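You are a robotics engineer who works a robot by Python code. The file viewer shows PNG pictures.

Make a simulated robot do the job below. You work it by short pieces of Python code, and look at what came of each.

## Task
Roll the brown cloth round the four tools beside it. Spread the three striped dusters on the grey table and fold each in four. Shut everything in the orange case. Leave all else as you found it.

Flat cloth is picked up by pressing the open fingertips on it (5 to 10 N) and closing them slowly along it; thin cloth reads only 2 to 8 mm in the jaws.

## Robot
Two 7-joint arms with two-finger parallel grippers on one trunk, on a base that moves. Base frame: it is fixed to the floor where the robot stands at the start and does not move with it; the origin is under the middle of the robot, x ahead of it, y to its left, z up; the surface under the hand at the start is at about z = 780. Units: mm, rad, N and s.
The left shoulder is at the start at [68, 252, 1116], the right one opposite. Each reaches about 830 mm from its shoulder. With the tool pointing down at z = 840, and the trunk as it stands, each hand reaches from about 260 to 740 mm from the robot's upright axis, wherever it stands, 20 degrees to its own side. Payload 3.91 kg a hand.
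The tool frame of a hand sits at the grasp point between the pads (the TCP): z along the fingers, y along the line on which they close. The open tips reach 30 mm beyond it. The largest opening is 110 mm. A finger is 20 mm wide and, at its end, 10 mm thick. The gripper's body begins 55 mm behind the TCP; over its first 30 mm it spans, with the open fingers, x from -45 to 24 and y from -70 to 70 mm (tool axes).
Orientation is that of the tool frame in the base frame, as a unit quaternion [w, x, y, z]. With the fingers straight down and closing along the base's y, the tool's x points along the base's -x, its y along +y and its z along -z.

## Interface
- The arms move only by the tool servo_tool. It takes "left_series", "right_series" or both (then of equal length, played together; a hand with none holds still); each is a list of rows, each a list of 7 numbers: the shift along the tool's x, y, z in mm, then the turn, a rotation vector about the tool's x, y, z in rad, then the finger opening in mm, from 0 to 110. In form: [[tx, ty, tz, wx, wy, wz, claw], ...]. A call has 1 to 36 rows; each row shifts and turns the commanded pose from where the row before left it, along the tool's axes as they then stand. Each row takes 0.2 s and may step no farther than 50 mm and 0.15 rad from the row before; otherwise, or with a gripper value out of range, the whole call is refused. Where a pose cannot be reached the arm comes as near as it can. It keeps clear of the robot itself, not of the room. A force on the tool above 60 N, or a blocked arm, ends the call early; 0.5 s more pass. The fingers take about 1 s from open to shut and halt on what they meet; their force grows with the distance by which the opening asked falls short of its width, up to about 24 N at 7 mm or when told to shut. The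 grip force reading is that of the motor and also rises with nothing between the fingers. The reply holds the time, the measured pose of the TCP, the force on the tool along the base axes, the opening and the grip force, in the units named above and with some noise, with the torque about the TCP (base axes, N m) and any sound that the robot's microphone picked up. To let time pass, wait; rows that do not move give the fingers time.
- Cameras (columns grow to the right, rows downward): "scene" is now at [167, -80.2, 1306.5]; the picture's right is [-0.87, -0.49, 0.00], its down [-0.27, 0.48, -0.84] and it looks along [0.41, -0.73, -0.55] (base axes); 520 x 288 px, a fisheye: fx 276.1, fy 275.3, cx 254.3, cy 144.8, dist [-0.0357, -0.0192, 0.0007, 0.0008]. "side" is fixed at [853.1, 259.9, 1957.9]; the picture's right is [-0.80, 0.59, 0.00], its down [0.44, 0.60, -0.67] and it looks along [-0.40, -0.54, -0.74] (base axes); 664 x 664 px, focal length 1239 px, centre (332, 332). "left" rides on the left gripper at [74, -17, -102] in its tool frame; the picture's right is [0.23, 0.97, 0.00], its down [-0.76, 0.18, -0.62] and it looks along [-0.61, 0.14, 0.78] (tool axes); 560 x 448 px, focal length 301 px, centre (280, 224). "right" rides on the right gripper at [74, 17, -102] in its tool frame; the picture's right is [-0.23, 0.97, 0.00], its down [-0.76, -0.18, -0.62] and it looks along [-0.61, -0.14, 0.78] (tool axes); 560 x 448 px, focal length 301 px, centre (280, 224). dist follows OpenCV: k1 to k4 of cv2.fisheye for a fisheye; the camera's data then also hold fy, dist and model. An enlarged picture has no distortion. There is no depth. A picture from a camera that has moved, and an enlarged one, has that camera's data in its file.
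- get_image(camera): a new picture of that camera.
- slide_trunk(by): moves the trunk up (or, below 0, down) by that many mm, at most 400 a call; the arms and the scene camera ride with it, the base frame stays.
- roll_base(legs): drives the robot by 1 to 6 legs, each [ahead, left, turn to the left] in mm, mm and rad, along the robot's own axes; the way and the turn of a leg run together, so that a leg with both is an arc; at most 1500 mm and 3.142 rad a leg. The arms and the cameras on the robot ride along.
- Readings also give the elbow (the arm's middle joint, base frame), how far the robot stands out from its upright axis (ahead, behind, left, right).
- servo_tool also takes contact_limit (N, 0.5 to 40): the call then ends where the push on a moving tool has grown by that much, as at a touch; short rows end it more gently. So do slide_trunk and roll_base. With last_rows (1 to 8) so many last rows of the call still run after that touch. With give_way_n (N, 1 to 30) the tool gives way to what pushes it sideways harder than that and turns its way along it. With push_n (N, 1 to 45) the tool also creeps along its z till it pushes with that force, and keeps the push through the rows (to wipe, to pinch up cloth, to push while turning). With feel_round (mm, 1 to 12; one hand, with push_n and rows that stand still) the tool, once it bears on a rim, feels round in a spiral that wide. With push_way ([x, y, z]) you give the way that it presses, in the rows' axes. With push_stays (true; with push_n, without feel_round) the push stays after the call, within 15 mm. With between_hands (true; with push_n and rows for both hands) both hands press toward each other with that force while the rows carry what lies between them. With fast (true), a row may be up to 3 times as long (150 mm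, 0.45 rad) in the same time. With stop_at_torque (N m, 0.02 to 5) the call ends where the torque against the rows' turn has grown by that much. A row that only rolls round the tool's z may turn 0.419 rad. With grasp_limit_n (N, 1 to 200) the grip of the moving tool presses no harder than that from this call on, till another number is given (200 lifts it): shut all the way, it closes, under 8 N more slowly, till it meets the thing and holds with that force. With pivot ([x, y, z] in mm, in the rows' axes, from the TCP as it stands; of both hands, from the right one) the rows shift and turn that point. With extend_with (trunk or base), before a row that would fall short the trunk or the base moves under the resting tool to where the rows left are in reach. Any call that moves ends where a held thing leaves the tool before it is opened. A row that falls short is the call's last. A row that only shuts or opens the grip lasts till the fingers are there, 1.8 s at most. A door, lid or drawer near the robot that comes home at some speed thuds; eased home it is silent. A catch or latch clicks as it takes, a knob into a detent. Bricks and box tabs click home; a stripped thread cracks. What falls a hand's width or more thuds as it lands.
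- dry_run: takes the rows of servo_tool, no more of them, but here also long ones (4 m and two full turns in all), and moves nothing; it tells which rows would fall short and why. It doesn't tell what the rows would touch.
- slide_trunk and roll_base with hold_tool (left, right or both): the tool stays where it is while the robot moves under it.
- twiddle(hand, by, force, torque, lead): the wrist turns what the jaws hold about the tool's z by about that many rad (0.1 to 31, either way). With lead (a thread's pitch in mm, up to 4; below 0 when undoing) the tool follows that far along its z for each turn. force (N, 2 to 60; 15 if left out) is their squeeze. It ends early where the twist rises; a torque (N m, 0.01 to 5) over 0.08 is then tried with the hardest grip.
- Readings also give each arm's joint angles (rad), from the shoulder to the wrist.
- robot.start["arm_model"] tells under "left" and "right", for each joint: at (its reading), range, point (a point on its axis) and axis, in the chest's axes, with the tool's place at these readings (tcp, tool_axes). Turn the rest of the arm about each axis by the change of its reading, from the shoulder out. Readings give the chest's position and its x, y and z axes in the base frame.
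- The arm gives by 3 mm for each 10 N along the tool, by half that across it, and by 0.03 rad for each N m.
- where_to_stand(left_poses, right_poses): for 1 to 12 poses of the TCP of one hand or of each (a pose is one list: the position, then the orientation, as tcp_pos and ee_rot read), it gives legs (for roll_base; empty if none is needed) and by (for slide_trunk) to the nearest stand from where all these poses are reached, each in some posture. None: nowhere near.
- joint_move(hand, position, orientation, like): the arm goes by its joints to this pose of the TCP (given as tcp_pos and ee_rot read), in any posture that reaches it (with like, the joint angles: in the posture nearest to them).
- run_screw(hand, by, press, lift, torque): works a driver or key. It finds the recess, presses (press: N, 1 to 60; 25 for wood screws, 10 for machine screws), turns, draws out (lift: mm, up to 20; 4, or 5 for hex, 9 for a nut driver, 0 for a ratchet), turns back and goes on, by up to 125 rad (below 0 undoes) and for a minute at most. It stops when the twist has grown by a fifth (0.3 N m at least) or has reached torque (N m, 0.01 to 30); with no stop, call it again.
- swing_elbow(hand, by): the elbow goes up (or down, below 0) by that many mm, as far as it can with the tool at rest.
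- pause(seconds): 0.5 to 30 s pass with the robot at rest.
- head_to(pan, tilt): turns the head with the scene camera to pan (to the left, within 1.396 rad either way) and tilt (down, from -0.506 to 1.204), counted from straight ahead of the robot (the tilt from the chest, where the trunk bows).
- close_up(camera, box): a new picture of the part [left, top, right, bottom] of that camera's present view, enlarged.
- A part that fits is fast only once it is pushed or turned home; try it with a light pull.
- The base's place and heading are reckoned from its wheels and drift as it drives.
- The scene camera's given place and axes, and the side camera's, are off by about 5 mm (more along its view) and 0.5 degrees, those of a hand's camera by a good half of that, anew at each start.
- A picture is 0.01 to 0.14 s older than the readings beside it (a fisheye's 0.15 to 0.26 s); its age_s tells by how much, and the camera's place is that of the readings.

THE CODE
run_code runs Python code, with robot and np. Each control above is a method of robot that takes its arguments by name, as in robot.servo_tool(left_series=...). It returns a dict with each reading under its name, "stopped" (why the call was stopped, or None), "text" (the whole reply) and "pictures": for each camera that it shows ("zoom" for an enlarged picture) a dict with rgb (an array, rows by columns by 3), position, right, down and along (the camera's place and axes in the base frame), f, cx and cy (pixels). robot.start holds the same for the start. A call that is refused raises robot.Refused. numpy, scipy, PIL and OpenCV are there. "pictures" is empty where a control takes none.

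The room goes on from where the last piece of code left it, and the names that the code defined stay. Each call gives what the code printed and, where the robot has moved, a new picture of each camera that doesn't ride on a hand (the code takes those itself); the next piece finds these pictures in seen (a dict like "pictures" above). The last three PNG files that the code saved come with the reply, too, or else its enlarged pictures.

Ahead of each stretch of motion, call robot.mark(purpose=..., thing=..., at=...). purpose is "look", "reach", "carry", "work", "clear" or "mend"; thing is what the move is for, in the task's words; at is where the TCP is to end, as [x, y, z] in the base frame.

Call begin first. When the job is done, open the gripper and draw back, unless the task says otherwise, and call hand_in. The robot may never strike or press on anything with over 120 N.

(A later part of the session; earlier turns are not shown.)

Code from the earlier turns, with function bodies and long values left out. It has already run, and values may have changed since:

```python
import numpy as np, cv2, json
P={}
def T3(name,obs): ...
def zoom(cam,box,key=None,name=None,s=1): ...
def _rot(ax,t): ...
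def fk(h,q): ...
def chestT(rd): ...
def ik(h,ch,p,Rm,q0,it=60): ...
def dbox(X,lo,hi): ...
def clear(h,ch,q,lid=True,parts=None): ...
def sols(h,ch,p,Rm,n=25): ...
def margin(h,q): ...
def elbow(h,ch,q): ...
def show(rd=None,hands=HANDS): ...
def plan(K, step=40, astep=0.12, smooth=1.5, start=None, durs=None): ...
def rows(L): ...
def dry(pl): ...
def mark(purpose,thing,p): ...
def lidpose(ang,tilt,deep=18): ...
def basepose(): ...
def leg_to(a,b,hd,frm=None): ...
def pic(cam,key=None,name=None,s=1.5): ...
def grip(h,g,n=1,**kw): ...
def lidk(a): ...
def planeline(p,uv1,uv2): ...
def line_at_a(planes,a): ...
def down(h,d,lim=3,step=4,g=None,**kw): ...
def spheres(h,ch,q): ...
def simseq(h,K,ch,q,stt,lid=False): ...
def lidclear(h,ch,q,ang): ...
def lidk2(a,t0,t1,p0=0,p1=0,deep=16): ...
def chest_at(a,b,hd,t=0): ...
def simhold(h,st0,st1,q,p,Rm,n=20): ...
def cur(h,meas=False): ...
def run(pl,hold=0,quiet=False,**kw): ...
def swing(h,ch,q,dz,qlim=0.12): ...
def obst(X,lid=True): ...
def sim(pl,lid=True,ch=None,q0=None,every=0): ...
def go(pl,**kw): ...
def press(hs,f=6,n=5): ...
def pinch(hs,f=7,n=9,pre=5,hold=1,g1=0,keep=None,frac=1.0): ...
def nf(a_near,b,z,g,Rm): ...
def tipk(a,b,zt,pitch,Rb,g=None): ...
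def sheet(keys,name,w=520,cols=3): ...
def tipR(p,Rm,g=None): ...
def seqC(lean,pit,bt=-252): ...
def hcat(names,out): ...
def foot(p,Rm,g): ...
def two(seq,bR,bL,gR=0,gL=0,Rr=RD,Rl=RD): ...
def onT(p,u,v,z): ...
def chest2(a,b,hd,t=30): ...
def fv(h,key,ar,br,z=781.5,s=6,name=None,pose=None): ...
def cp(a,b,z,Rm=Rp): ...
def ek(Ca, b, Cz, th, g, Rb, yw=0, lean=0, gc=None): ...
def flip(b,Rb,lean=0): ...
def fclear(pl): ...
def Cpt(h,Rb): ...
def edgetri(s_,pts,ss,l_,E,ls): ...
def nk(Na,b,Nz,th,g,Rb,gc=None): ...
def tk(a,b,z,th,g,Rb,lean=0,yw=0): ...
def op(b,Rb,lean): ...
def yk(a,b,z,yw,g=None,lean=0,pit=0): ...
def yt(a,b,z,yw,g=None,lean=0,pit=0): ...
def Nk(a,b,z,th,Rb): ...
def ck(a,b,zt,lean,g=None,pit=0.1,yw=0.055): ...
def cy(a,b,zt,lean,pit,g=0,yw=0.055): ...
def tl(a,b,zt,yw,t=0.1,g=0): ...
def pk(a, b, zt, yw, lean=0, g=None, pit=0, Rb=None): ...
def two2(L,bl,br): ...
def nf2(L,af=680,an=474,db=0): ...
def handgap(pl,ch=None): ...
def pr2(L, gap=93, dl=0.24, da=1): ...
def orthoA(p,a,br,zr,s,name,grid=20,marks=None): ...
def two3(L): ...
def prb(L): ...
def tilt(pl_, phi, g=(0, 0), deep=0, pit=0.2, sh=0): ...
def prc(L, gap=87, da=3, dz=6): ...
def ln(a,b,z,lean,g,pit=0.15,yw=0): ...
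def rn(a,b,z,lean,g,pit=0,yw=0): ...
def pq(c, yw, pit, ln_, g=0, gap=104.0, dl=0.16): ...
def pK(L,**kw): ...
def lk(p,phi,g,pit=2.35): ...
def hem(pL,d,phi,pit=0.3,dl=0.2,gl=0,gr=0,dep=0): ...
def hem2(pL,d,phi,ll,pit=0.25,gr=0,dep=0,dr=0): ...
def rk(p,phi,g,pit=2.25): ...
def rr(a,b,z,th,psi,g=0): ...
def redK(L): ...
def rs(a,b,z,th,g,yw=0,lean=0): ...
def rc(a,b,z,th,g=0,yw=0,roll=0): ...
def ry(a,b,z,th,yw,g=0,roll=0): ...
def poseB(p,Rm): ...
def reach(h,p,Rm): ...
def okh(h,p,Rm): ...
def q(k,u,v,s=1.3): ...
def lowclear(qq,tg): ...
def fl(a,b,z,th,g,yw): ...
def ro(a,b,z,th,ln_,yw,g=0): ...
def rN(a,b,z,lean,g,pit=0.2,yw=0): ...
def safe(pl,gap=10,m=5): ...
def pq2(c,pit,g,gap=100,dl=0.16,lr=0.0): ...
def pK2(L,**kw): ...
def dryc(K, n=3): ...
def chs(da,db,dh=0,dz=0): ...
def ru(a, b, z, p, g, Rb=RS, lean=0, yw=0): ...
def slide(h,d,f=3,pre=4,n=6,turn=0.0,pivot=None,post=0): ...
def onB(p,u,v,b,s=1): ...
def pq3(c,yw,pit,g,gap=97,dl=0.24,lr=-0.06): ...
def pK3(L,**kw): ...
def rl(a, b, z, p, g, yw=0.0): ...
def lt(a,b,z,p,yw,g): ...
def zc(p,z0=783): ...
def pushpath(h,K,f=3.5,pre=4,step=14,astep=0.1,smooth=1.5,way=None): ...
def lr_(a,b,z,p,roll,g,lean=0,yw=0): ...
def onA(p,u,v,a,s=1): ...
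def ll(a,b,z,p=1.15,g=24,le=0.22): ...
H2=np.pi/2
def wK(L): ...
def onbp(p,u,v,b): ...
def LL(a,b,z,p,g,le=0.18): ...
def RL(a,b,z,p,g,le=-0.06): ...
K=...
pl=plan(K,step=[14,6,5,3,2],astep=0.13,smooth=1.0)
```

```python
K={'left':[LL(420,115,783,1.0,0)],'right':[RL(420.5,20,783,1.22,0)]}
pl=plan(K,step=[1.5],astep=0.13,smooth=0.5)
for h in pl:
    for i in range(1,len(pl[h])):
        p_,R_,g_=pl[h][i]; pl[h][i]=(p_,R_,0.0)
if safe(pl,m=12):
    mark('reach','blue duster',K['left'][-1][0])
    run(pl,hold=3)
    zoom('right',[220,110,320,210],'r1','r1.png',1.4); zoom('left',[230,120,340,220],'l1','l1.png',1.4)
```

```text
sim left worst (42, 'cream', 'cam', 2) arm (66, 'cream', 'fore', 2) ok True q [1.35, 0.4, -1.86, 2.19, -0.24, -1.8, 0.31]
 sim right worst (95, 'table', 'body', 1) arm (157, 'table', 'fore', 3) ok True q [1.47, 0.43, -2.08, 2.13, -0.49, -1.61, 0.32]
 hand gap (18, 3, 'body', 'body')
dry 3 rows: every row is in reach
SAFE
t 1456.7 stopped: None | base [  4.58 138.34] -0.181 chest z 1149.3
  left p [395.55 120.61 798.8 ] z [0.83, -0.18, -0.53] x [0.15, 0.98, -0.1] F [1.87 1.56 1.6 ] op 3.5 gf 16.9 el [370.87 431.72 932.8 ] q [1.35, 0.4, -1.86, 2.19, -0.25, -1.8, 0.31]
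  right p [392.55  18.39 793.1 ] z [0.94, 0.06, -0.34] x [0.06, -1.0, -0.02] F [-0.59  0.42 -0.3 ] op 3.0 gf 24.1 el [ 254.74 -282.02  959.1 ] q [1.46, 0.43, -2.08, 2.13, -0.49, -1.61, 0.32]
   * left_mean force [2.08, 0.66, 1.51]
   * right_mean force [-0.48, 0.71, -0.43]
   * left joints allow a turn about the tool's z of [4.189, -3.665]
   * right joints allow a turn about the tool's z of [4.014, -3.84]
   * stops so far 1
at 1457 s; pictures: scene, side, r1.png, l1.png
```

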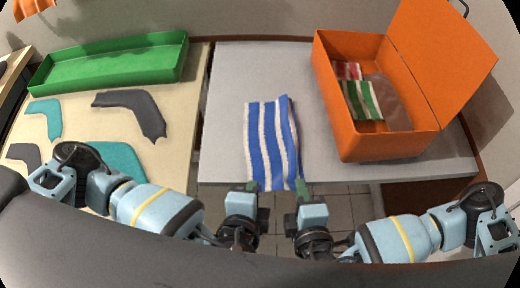

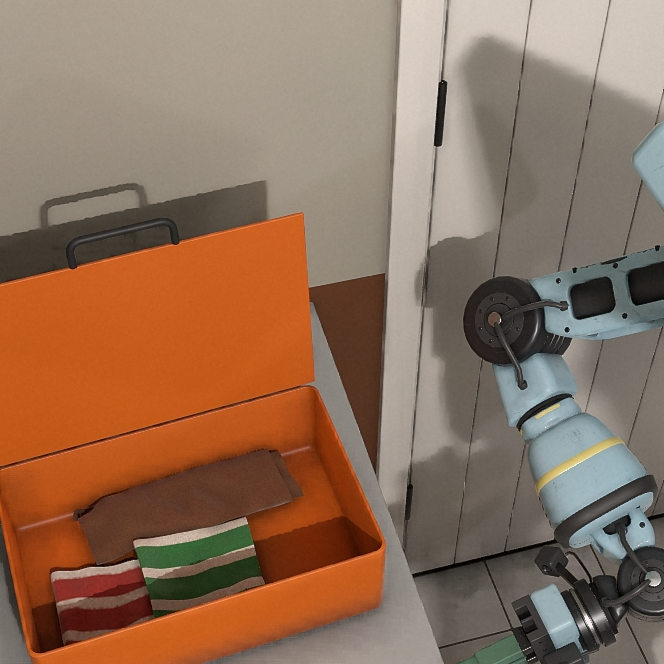

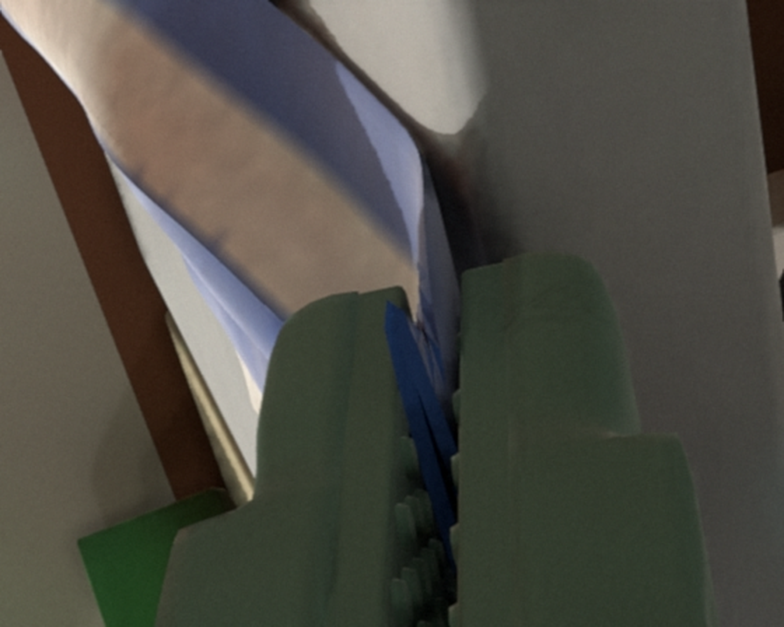

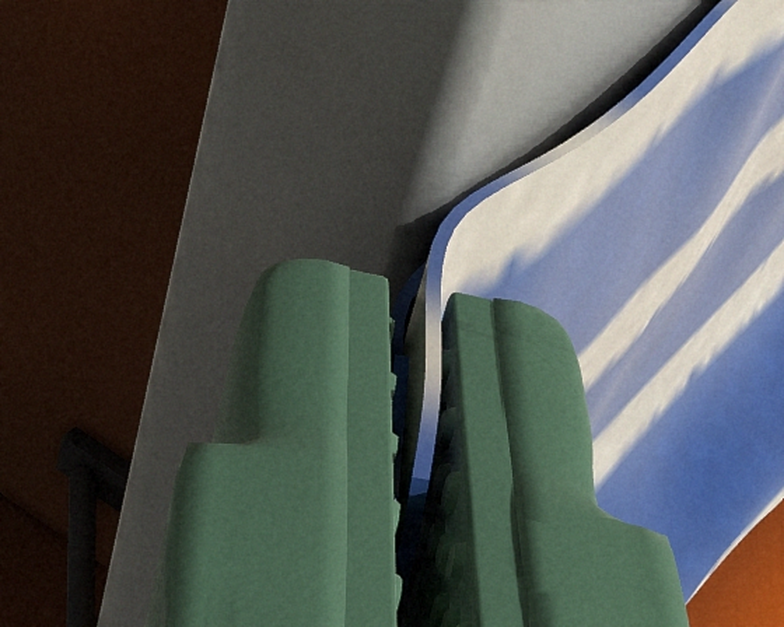

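```python
B=68
Ls=[((424,B,815),.95,0),((428,B,890),.62,0),((422,B,970),.38,0),((410,B,1028),.25,0),((384,B,1028),.22,0),((380,B,968),.22,0),((425,B,946),.18,0),((480,B,918),.12,0),((528,B,898),.12,0),((566,B,888),.14,0)]
K=pK2(Ls,dl=0.24,lr=-0.06,gap=96.5)
pl=plan(K,step=[16,30,32,28,18,22,20,22,20,14],astep=0.12,smooth=1.5)
print(len(pl['left']))
if safe(pl,gap=8,m=12):
    mark('work','blue duster',K['right'][-1][0])
    run(pl,hold=2)
    pic('right','r0','r0.png'); pic('left','l0','l0.png')
    zoom('scene',[210,60,350,210],'s1','s1.png',1.5)
```

```text
28
 sim left worst (42, 'cream', 'cam', 0) arm (66, 'cream', 'fore', 0) ok True q [1.65, 0.44, -1.17, 1.66, 1.16, -1.61, -0.31]
 sim right worst (94, 'table', 'body', 0) arm (110, 'lid', 'elbow', 21) ok True q [1.85, 0.23, -1.41, 1.4, 1.3, -1.53, -0.61]
 hand gap (13, 27, 'body', 'body')
dry 27 rows: every row is in reach
SAFE
t 1462.6 stopped: None | base [  4.58 138.34] -0.181 chest z 1149.8
  left p [563.46 122.67 916.3 ] z [0.13, -0.18, -0.97] x [0.02, 0.98, -0.18] F [-0.81  0.44 -0.4 ] op 3.5 gf 16.7 el [ 434.68  446.22 1080.1 ] q [1.82, 0.49, -1.39, 1.66, 1.3, -1.45, -0.26]
  right p [560.36  18.47 918.2 ] z [0.14, 0.06, -0.99] x [0.01, -1.0, -0.06] F [-0.62  0.51 -0.5 ] op 3.0 gf 24.2 el [ 337.03 -231.41 1102.  ] q [1.91, 0.24, -1.49, 1.41, 1.36, -1.47, -0.6]
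   * left_mean force [-0.36, 0.34, -0.36]
   * right_mean force [-0.31, 0.7, -0.56]
   * left joints allow a turn about the tool's z of [2.793, -3.491]
   * right joints allow a turn about the tool's z of [3.665, -2.269]
   * stops so far 1
at 1463 s; pictures: scene, side, r0.png, l0.png, s1.png
```

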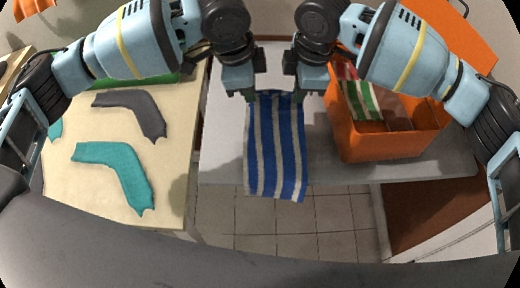

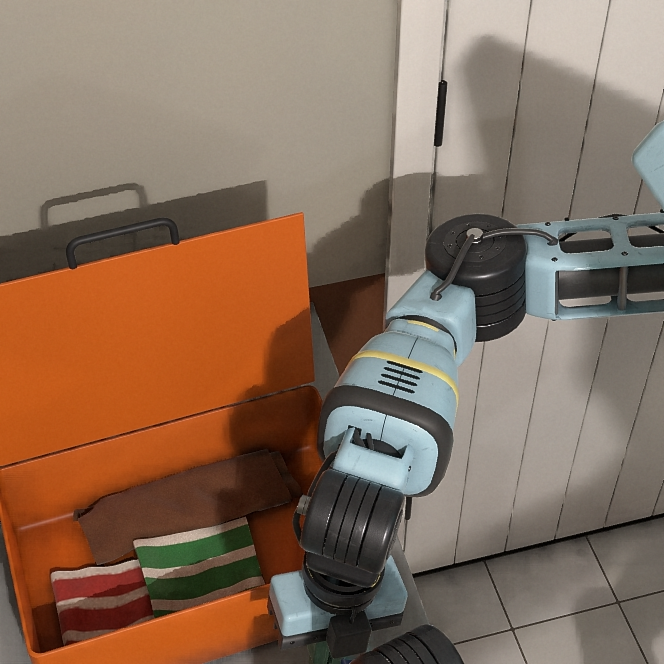

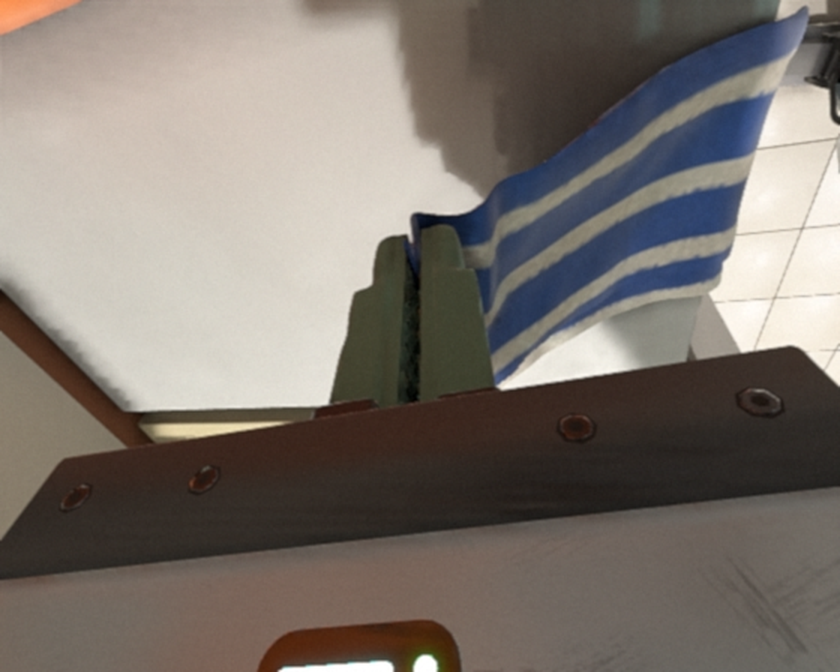

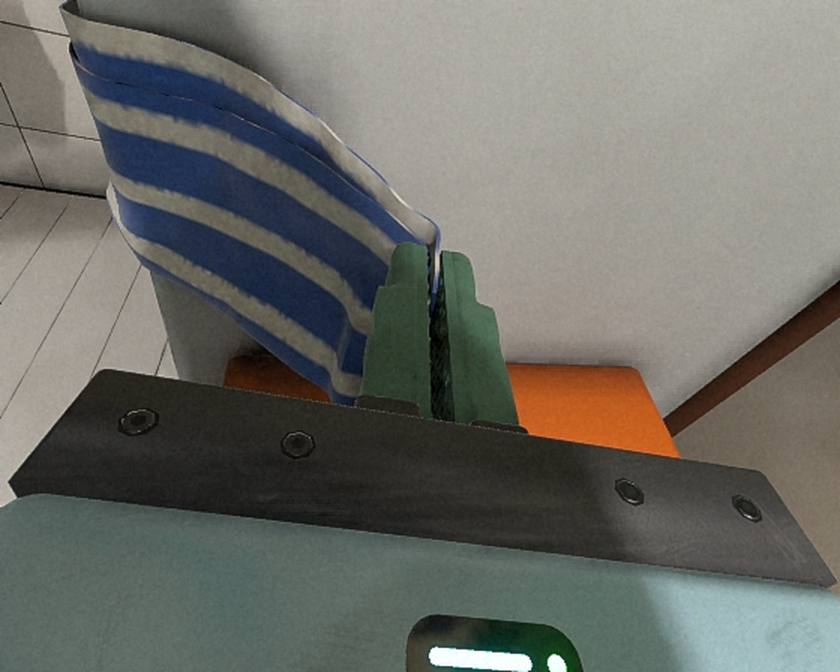

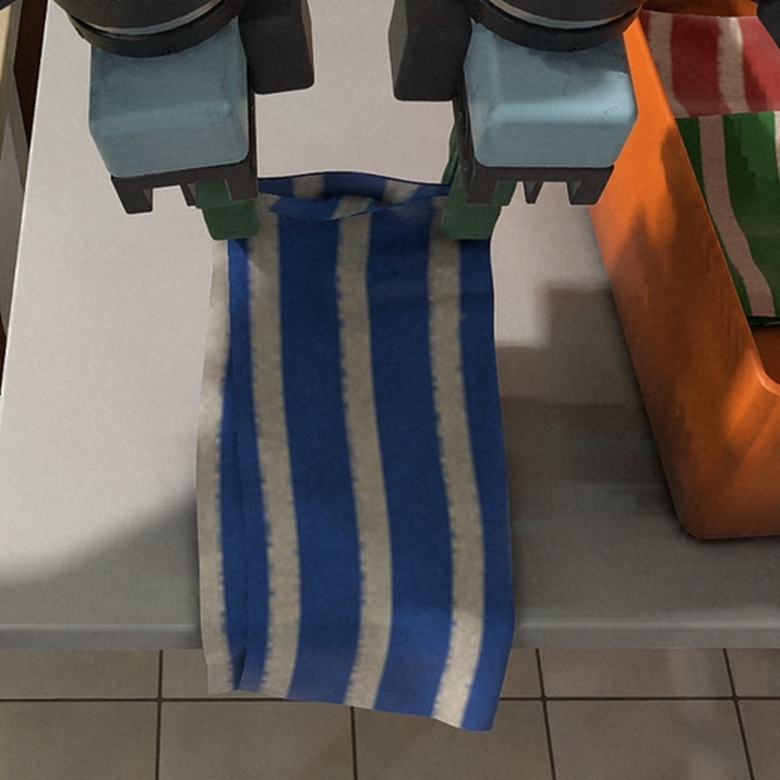

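```python
T3('Wa',[q('l0',62,8,1.5),q('s1',208,693,1.5)])
T3('Ca',[q('l0',70,46,1.5),q('s1',234,689,1.5)])
T3('R',[q('r0',807,8,1.5),q('s1',490,729,1.5)])
T3('Wa2',[q('r0',713,291,1.5),q('s1',208,693,1.5)])
for nm,uv,z in [('Lside',(198,600),782),('Lside',(198,500),783),('Cside',(245,560),785),('Rside',(514,620),784),('Rside',(510,520),786)]:
    print(nm,onT(P['s1'],uv[0]/1.5,uv[1]/1.5,z))
```

```text
Wa [414.31 126.13 749.2 ] [2.9 2.9]
Ca [414.6  113.83 754.  ] [4. 4.]
R [397.13   4.08 739.3 ] [0.8 0.8]
Wa2 [413.03 134.85 766.5 ] [9.2 9.2]
Lside [442.26 132.1  782.  ]
Lside [491.57 132.04 783.  ]
Cside [459.63 111.49 785.  ]
Rside [428.91  -2.36 784.  ]
Rside [476.49  -6.43 786.  ]
at 1463 s; pictures: none, as the robot has not moved
```

```python
K=pK3([((585,B,886),0.13,.16,0)],gap=96.5)
pl=plan(K,step=[8],astep=0.06,smooth=1.2)
if safe(pl,gap=8,m=12):
    mark('work','blue duster',K['right'][-1][0])
    run(pl,hold=2)
    pic('right','r0','r0.png'); pic('left','l0','l0.png')
    zoom('scene',[210,60,350,210],'s1','s1.png',1.5)
```

```text
sim left worst (176, 'table', 'body', 5) arm (232, 'cream', 'elbow', 0) ok True q [1.82, 0.47, -1.4, 1.63, 1.25, -1.45, -0.13]
 sim right worst (93, 'caseL', 'body', 5) arm (114, 'lid', 'elbow', 0) ok True q [1.91, 0.2, -1.49, 1.28, 1.37, -1.43, -0.81]
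 hand gap (13, 5, 'body', 'body')
dry 5 rows: every row is in reach
SAFE
t 1464.5 stopped: None | base [  4.58 138.34] -0.181 chest z 1148.1
  left p [574.58 121.01 915.7 ] z [0.18, -0.16, -0.97] x [-0.1, 0.98, -0.18] F [-0.21  0.56 -0.6 ] op 3.5 gf 16.6 el [ 437.54  442.07 1083.  ] q [1.84, 0.48, -1.42, 1.64, 1.26, -1.44, -0.12]
  right p [585.47  17.42 915.4 ] z [0.14, 0.08, -0.99] x [0.13, -0.99, -0.06] F [-0.55  0.33 -0.5 ] op 3.0 gf 24.6 el [ 341.67 -217.99 1100.  ] q [1.91, 0.2, -1.48, 1.28, 1.37, -1.44, -0.8]
   * left_mean force [0.07, 0.37, -0.55]
   * right_mean force [-0.27, 0.49, -0.49]
   * left joints allow a turn about the tool's z of [2.793, -3.491]
   * right joints allow a turn about the tool's z of [4.363, -2.094]
   * stops so far 1
at 1465 s; pictures: scene, side, r0.png, l0.png, s1.png
```

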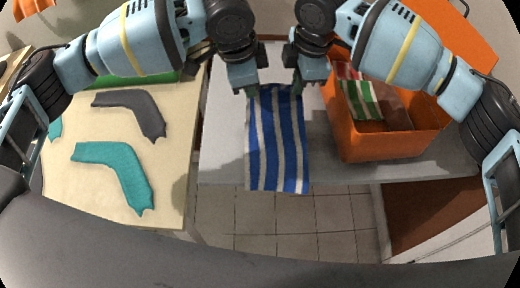

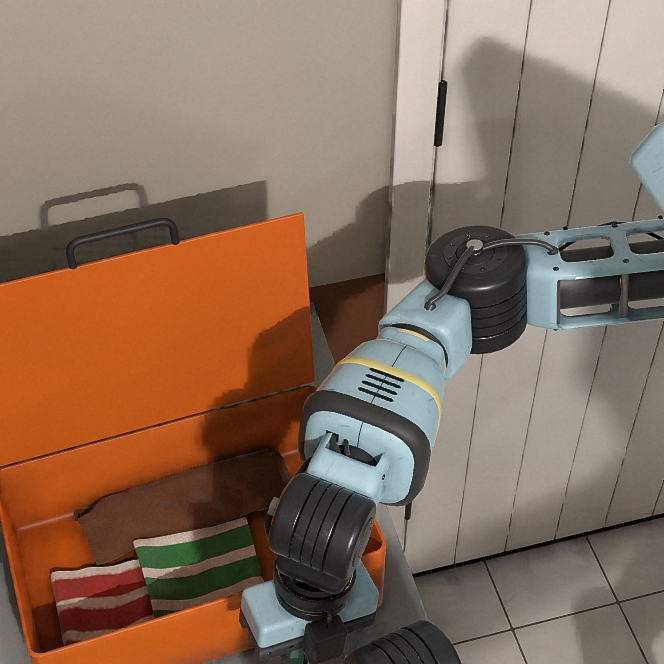

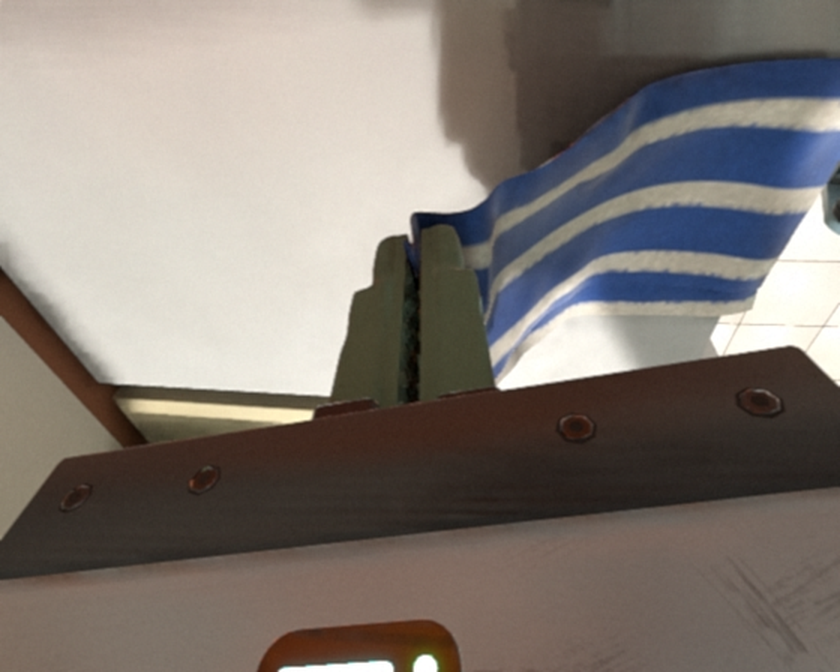

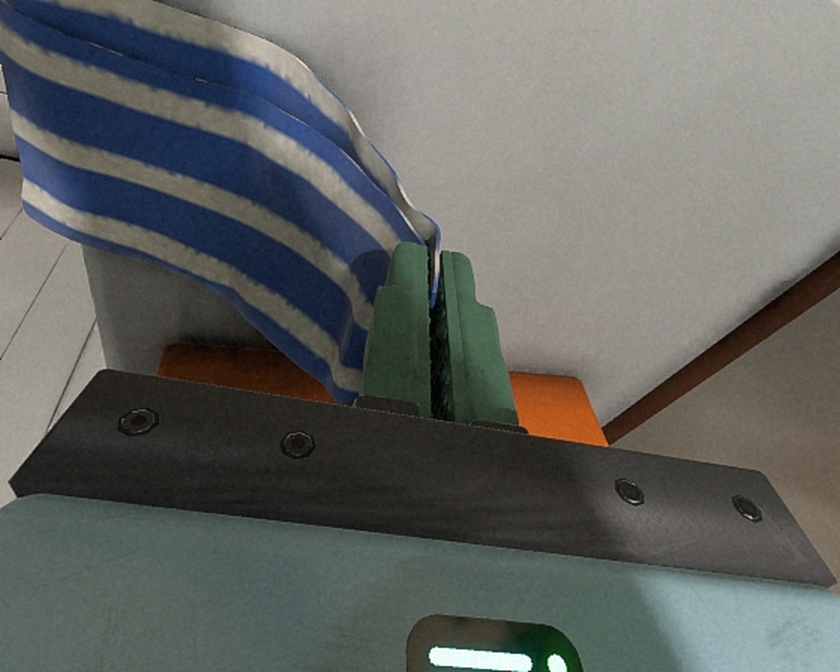

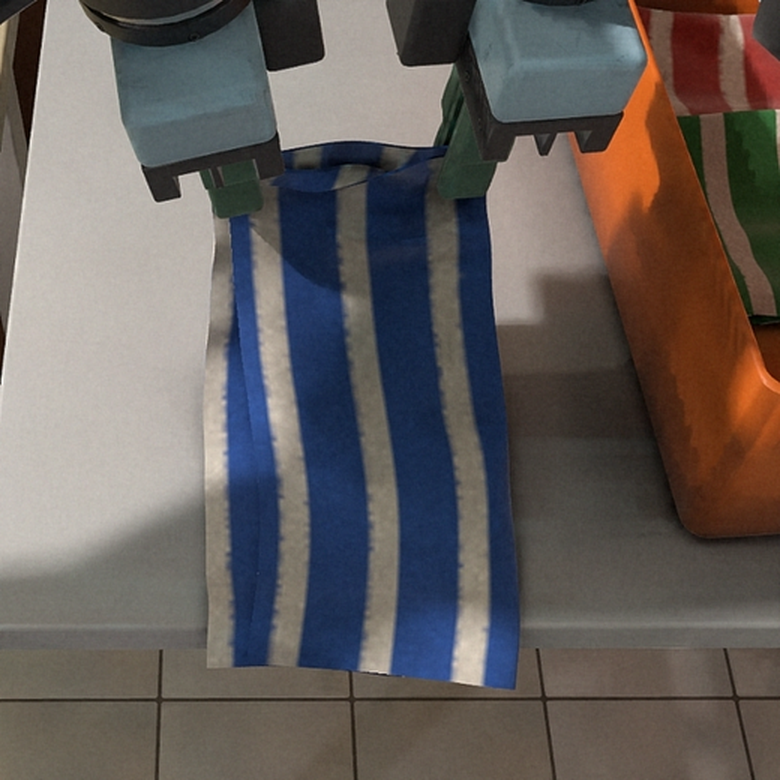

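```python
for nm,uv,z in [('L',(208,667),778),('C',(244,665),780),('R',(515,689),773)]:
    print(nm,onT(P['s1'],uv[0]/1.5,uv[1]/1.5,z))
K=pK3([((586,B,872),0.1,.2,0),((545,B,876),0.03,.34,0),((498,B,866),-0.05,.58,0),((462,B,841),-0.1,.8,0)],gap=96.5)
pl=plan(K,step=[10,18,18,14],astep=0.08,smooth=1.5)
if safe(pl,gap=8,m=12):
    mark('work','blue duster',K['right'][-1][0])
    run(pl,hold=2)
    zoom('right',[180,20,440,228],'r1','r1.png',1.5); zoom('left',[140,20,400,228],'l1','l1.png',1.5)
    zoom('scene',[220,100,340,210],'s1','s1.png',1.5)
```

```text
L [412.88 127.85 778.  ]
C [412.58 112.73 780.  ]
R [402.27  -0.87 773.  ]
 sim left worst (95, 'table', 'body', 13) arm (151, 'cream', 'fore', 13) ok True q [1.69, 0.52, -1.78, 2.28, 0.28, -1.57, 0.29]
 sim right worst (68, 'caseL', 'cam', 7) arm (110, 'lid', 'elbow', 4) ok True q [1.73, 0.42, -1.79, 2.21, 0.34, -1.58, 0.21]
 hand gap (13, 13, 'body', 'body')
dry 13 rows: every row is in reach
SAFE
t 1467.7 stopped: None | base [  4.58 138.34] -0.181 chest z 1149.5
  left p [447.13 123.09 861.1 ] z [0.68, -0.25, -0.69] x [0.22, 0.97, -0.13] F [ 1.53  1.33 -0.8 ] op 3.5 gf 16.3 el [ 418.03  459.37 1030.  ] q [1.68, 0.52, -1.78, 2.28, 0.28, -1.57, 0.28]
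  right p [434.6   20.34 861.1 ] z [0.72, -0.01, -0.69] x [-0.05, -1.0, -0.04] F [-0.64  0.29 -0.4 ] op 3.0 gf 24.1 el [ 296.81 -282.95 1034.1 ] q [1.71, 0.42, -1.79, 2.2, 0.32, -1.58, 0.19]
   * left_mean force [1.95, 0.91, -0.35]
   * right_mean force [-0.33, 0.52, -0.36]
   * left joints allow a turn about the tool's z of [3.142, -4.189]
   * right joints allow a turn about the tool's z of [4.189, -2.967]
   * stops so far 1
at 1468 s; pictures: scene, side, r1.png, l1.png, s1.png
```

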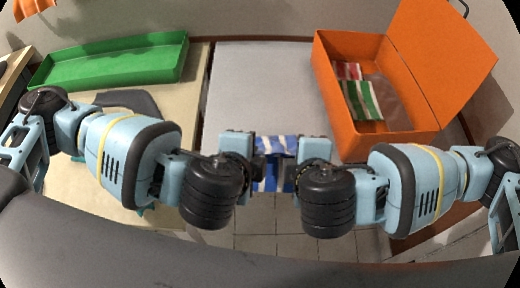

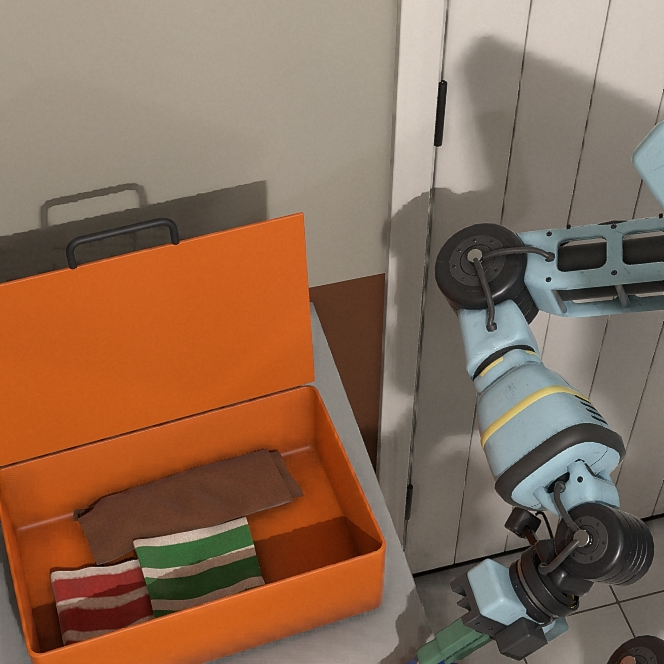

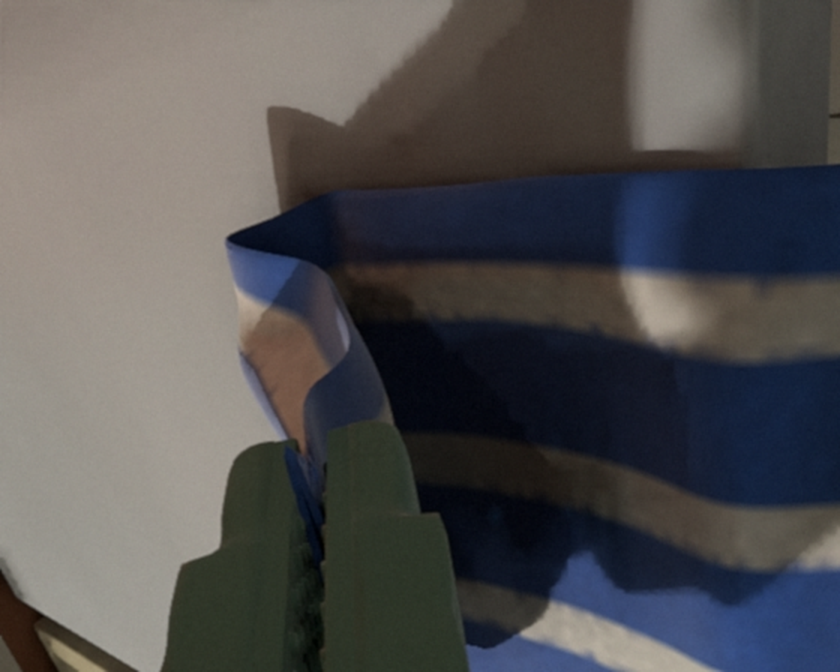

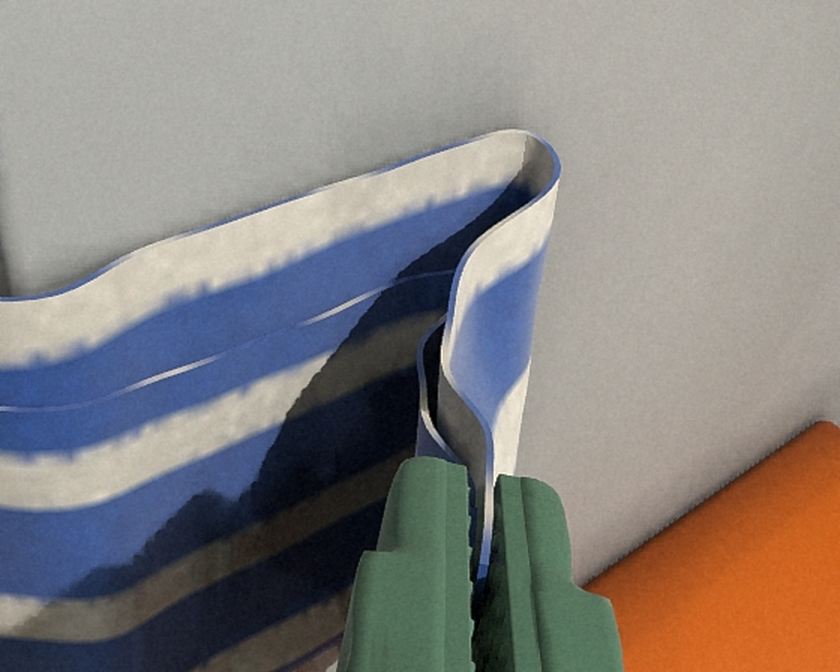

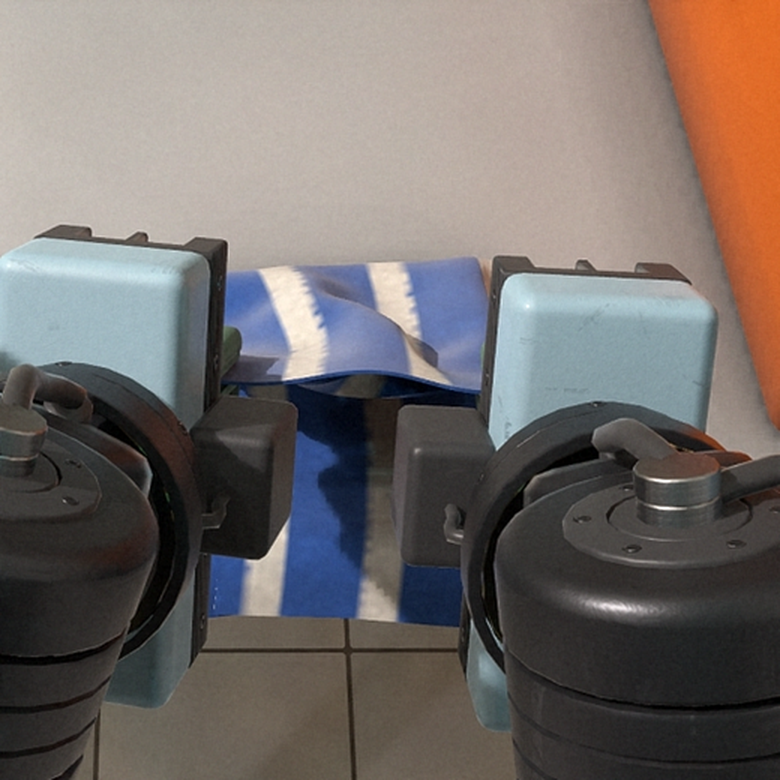

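```python
T3('foldR',[q('r1',228,242,1.5),q('s1',478,257,1.5)])
for uv in [(515,130),(545,143),(560,178),(525,208),(465,255),(443,360),(490,440),(487,570)]:
    print(uv,onbp(P['l1'],uv[0]/1.5,uv[1]/1.5,131))
for nm,uv,z in [('C',(215,615),780),('mid',(350,617),779),('R',(460,626),775),('fold l',(230,270),795),('fold m',(350,263),797)]:
    print(nm,onT(P['s1'],uv[0]/1.5,uv[1]/1.5,z))
print('r kink',onT(P['r1'],330/1.5,192/1.5,784))
```

```text
foldR [558.68   6.82 768.6 ] [2. 2.]
(515, 130) [538.13 131.   778.47]
(545, 143) [540.24 131.   785.06]
(560, 178) [532.92 131.   796.29]
(525, 208) [518.46 131.   800.99]
(465, 255) [497.56 131.   807.09]
(443, 360) [474.77 131.   826.63]
(490, 440) [468.37 131.   843.77]
(487, 570) [450.85 131.   861.48]
C [409.5  110.88 780.  ]
mid [408.25  67.   779.  ]
R [406.01  30.91 775.  ]
fold l [534.89 102.85 795.  ]
fold m [535.6   60.02 797.  ]
r kink [499.86  -9.27 784.  ]
at 1468 s; pictures: none, as the robot has not moved
```

```python
K=pK3([((441,B,820),-0.12,.93,0),((428,B,806),-0.14,1.0,0),((423,B,798),-0.14,1.0,0)],gap=96.5)
pl=plan(K,step=[12,9,5],astep=0.08,smooth=1.3)
if safe(pl,gap=8,m=12):
    mark('work','blue duster',K['right'][-1][0])
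    run(pl,hold=2)
    zoom('right',[180,40,420,232],'r1','r1.png',1.5); zoom('left',[180,40,420,232],'l1','l1.png',1.5)
    zoom('scene',[220,100,340,210],'s1','s1.png',1.5)
```

```text
sim left worst (46, 'cream', 'cam', 9) arm (86, 'cream', 'fore', 9) ok True q [1.55, 0.45, -2.0, 2.26, -0.16, -1.67, 0.37]
 sim right worst (98, 'caseL', 'body', 0) arm (126, 'lid', 'elbow', 0) ok True q [1.57, 0.36, -1.99, 2.21, -0.08, -1.75, 0.35]
 hand gap (13, 9, 'body', 'body')
dry 9 rows: every row is in reach
SAFE
t 1470.0 stopped: None | base [  4.58 138.34] -0.181 chest z 1149.0
  left p [407.63 124.56 813.9 ] z [0.8, -0.29, -0.53] x [0.28, 0.95, -0.09] F [ 1.64  1.59 -0.4 ] op 3.5 gf 16.3 el [402.17 441.69 985.  ] q [1.55, 0.45, -2.0, 2.26, -0.16, -1.68, 0.37]
  right p [389.55  22.06 814.3 ] z [0.84, -0.06, -0.54] x [-0.09, -1.0, -0.03] F [-0.4   0.49 -0.5 ] op 3.0 gf 23.9 el [ 285.58 -261.54  985.7 ] q [1.57, 0.35, -2.0, 2.21, -0.07, -1.75, 0.35]
   * left_mean force [2.16, 0.76, -0.55]
   * right_mean force [-0.28, 0.57, -0.45]
   * left joints allow a turn about the tool's z of [3.142, -4.014]
   * right joints allow a turn about the tool's z of [4.014, -4.189]
   * stops so far 1
at 1470 s; pictures: scene, side, r1.png, l1.png, s1.png
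```

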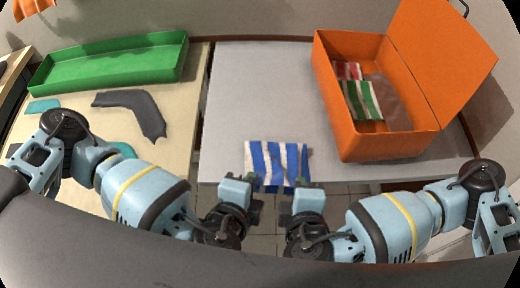

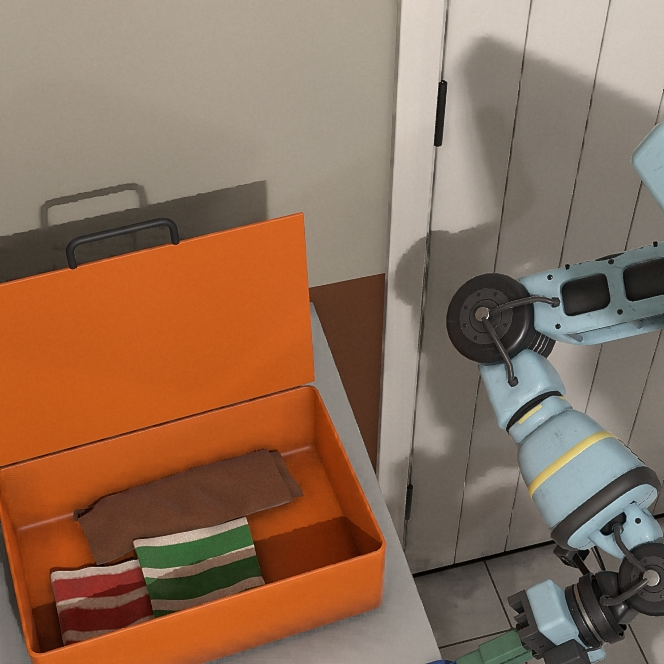

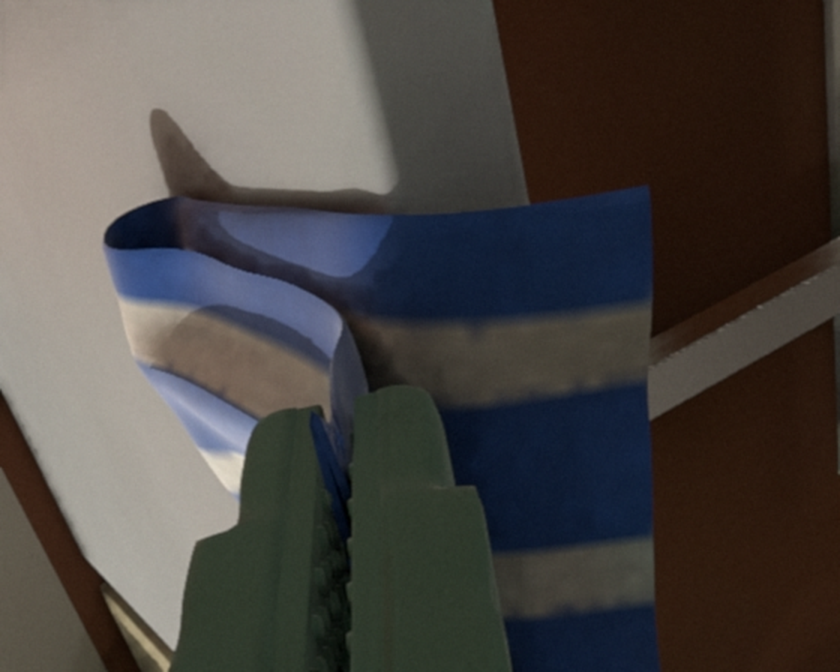

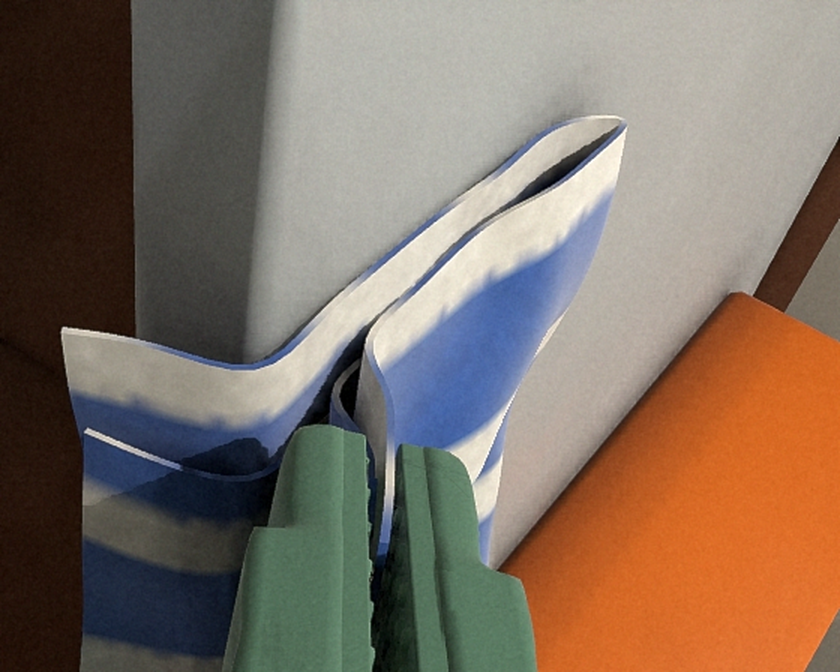

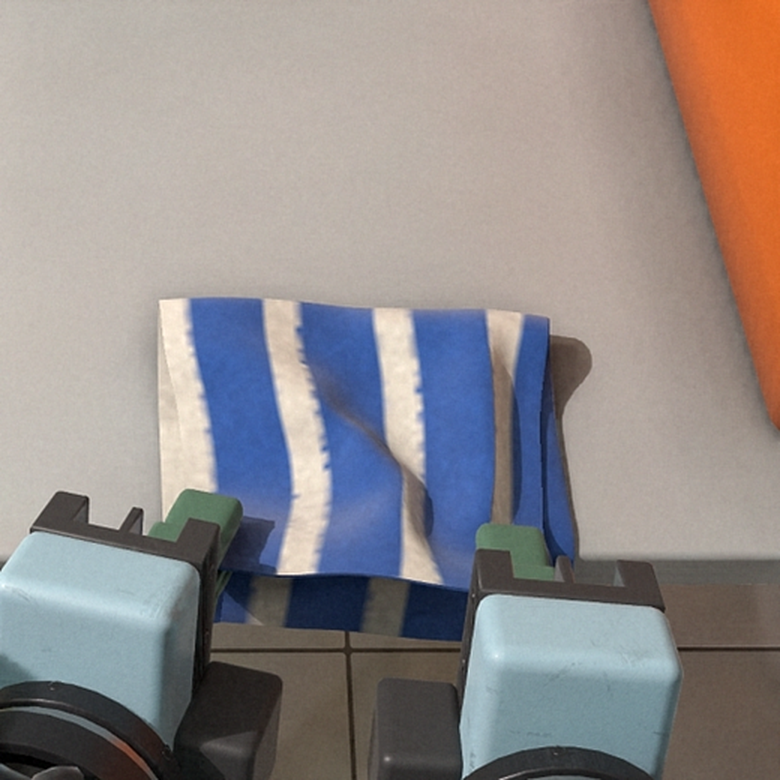

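```python
for uv,b in [((63,328),129),((150,347),129),((255,368),130),((86,431),113),((265,472),113),((625,122),132)]:
    print('l',uv,onbp(P['l1'],uv[0]/1.5,uv[1]/1.5,b))
for uv,b in [((649,187),-1),((520,206),-2),((390,214),-3),((105,240),3)]:
    print('r',uv,onbp(P['r1'],uv[0]/1.5,uv[1]/1.5,b))
for nm,uv,z in [('C',(215,622),765),('R',(462,640),760),('fold l',(160,299),790),('fold r',(548,317),797),('top edge',(330,575),803),('top edge r',(470,590),803),('Rside',(578,555),782),('Lside',(162,500),782)]:
    print(nm,onT(P['s1'],uv[0]/1.5,uv[1]/1.5,z))
T3('C',[q('l1',86,431,1.5),q('s1',212,622,1.5)])
```

```text
l (63, 328) [415.67 129.   758.89]
l (150, 347) [421.08 129.   769.46]
l (255, 368) [427.   130.   782.72]
l (86, 431) [414.87 113.   762.45]
l (265, 472) [426.59 113.   786.38]
l (625, 122) [522.23 132.   790.  ]
r (649, 187) [407.46  -1.   741.3 ]
r (520, 206) [423.26  -2.   752.07]
r (390, 214) [447.68  -3.   759.94]
r (105, 240) [568.65   3.   772.49]
C [413.36 110.78 765.  ]
R [407.22  28.41 760.  ]
fold l [526.14 127.95 790.  ]
fold r [510.99  -7.52 797.  ]
top edge [412.37  74.62 803.  ]
top edge r [406.32  31.18 803.  ]
Rside [427.17  -9.24 782.  ]
Lside [450.4  127.79 782.  ]
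C [415.21 111.93 761.6 ] [0.4 0.4]
at 1470 s; pictures: none, as the robot has not moved
```

```python
K=pK3([((418,B,797),-0.14,1.0,0)],gap=96.5)
pl=plan(K,step=[4],astep=0.08,smooth=0.8)
def lq(c,yw,p,g): return pq3(c,yw,p,g,gap=96.5)[0]
K2={'left':[lq((418,B,799.5),-0.14,0.98,14),lq((418,B,799.5),-0.14,0.98,14),lq((405,B+2,802),-0.14,0.9,15),lq((395,B+5,812),-0.14,0.82,18),lr_(405,125,842,0.6,H2,24,0.2),lr_(462,108,842,0.22,H2,30,0.12),lr_(483,92,812,0.0,H2,32,0.04),lr_(483,92,789,0.0,H2,32,0.0)]}
st={'left':(pl['left'][-1][0],pl['left'][-1][1],14)}
pl2=plan(K2,step=[5,5,9,12,22,28,22,10],astep=0.12,smooth=1.2,start=st,durs=[1.5,1,0,0,0,0,0,0])
pl3={'left':pl['left']+pl2['left'][1:],'right':pl['right']+[pl['right'][-1]]*(len(pl2['left'])-1)}
print(len(pl3['left']))
if safe(pl3,gap=8,m=12):
    mark('work','blue duster',K['right'][-1][0])
    run(pl,hold=1,quiet=True)
    mark('reach','blue duster',K2['left'][-1][0])
    pl2=plan(K2,step=[5,5,9,12,22,28,22,10],astep=0.12,smooth=1.2,start=st,durs=[1.5,1,0,0,0,0,0,0])
    run(pl2,hold=0)
    zoom('right',[180,40,420,232],'r1','r1.png',1.5); pic('left','l0','l0.png')
    zoom('scene',[220,100,340,210],'s1','s1.png',1.5)
```

```text
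20
 sim left worst (45, 'cream', 'cam', 2) arm (85, 'cream', 'fore', 2) ok True q [1.65, 0.32, -1.47, 1.64, 1.2, -1.57, -0.09]
 sim right worst (106, 'table', 'body', 0) arm (140, 'lid', 'elbow', 0) ok True q [1.57, 0.36, -2.01, 2.22, -0.09, -1.76, 0.36]
 hand gap (12, 0, 'body', 'body')
dry 19 rows: every row is in reach
SAFE
t 1474.6 stopped: None | base [  4.58 138.34] -0.181 chest z 1149.4
  left p [482.96  91.56 820.  ] z [-0.0, -0.0, -1.0] x [0.01, 1.0, -0.0] F [-1.13  0.43 -0.2 ] op 30.6 gf 0.0 el [ 425.63  394.86 1018.2 ] q [1.64, 0.32, -1.46, 1.64, 1.2, -1.57, -0.11]
   * left joints allow a turn about the tool's z of [2.967, -3.316]
   * stops so far 1
at 1475 s; pictures: scene, side, r1.png, l0.png, s1.png
```

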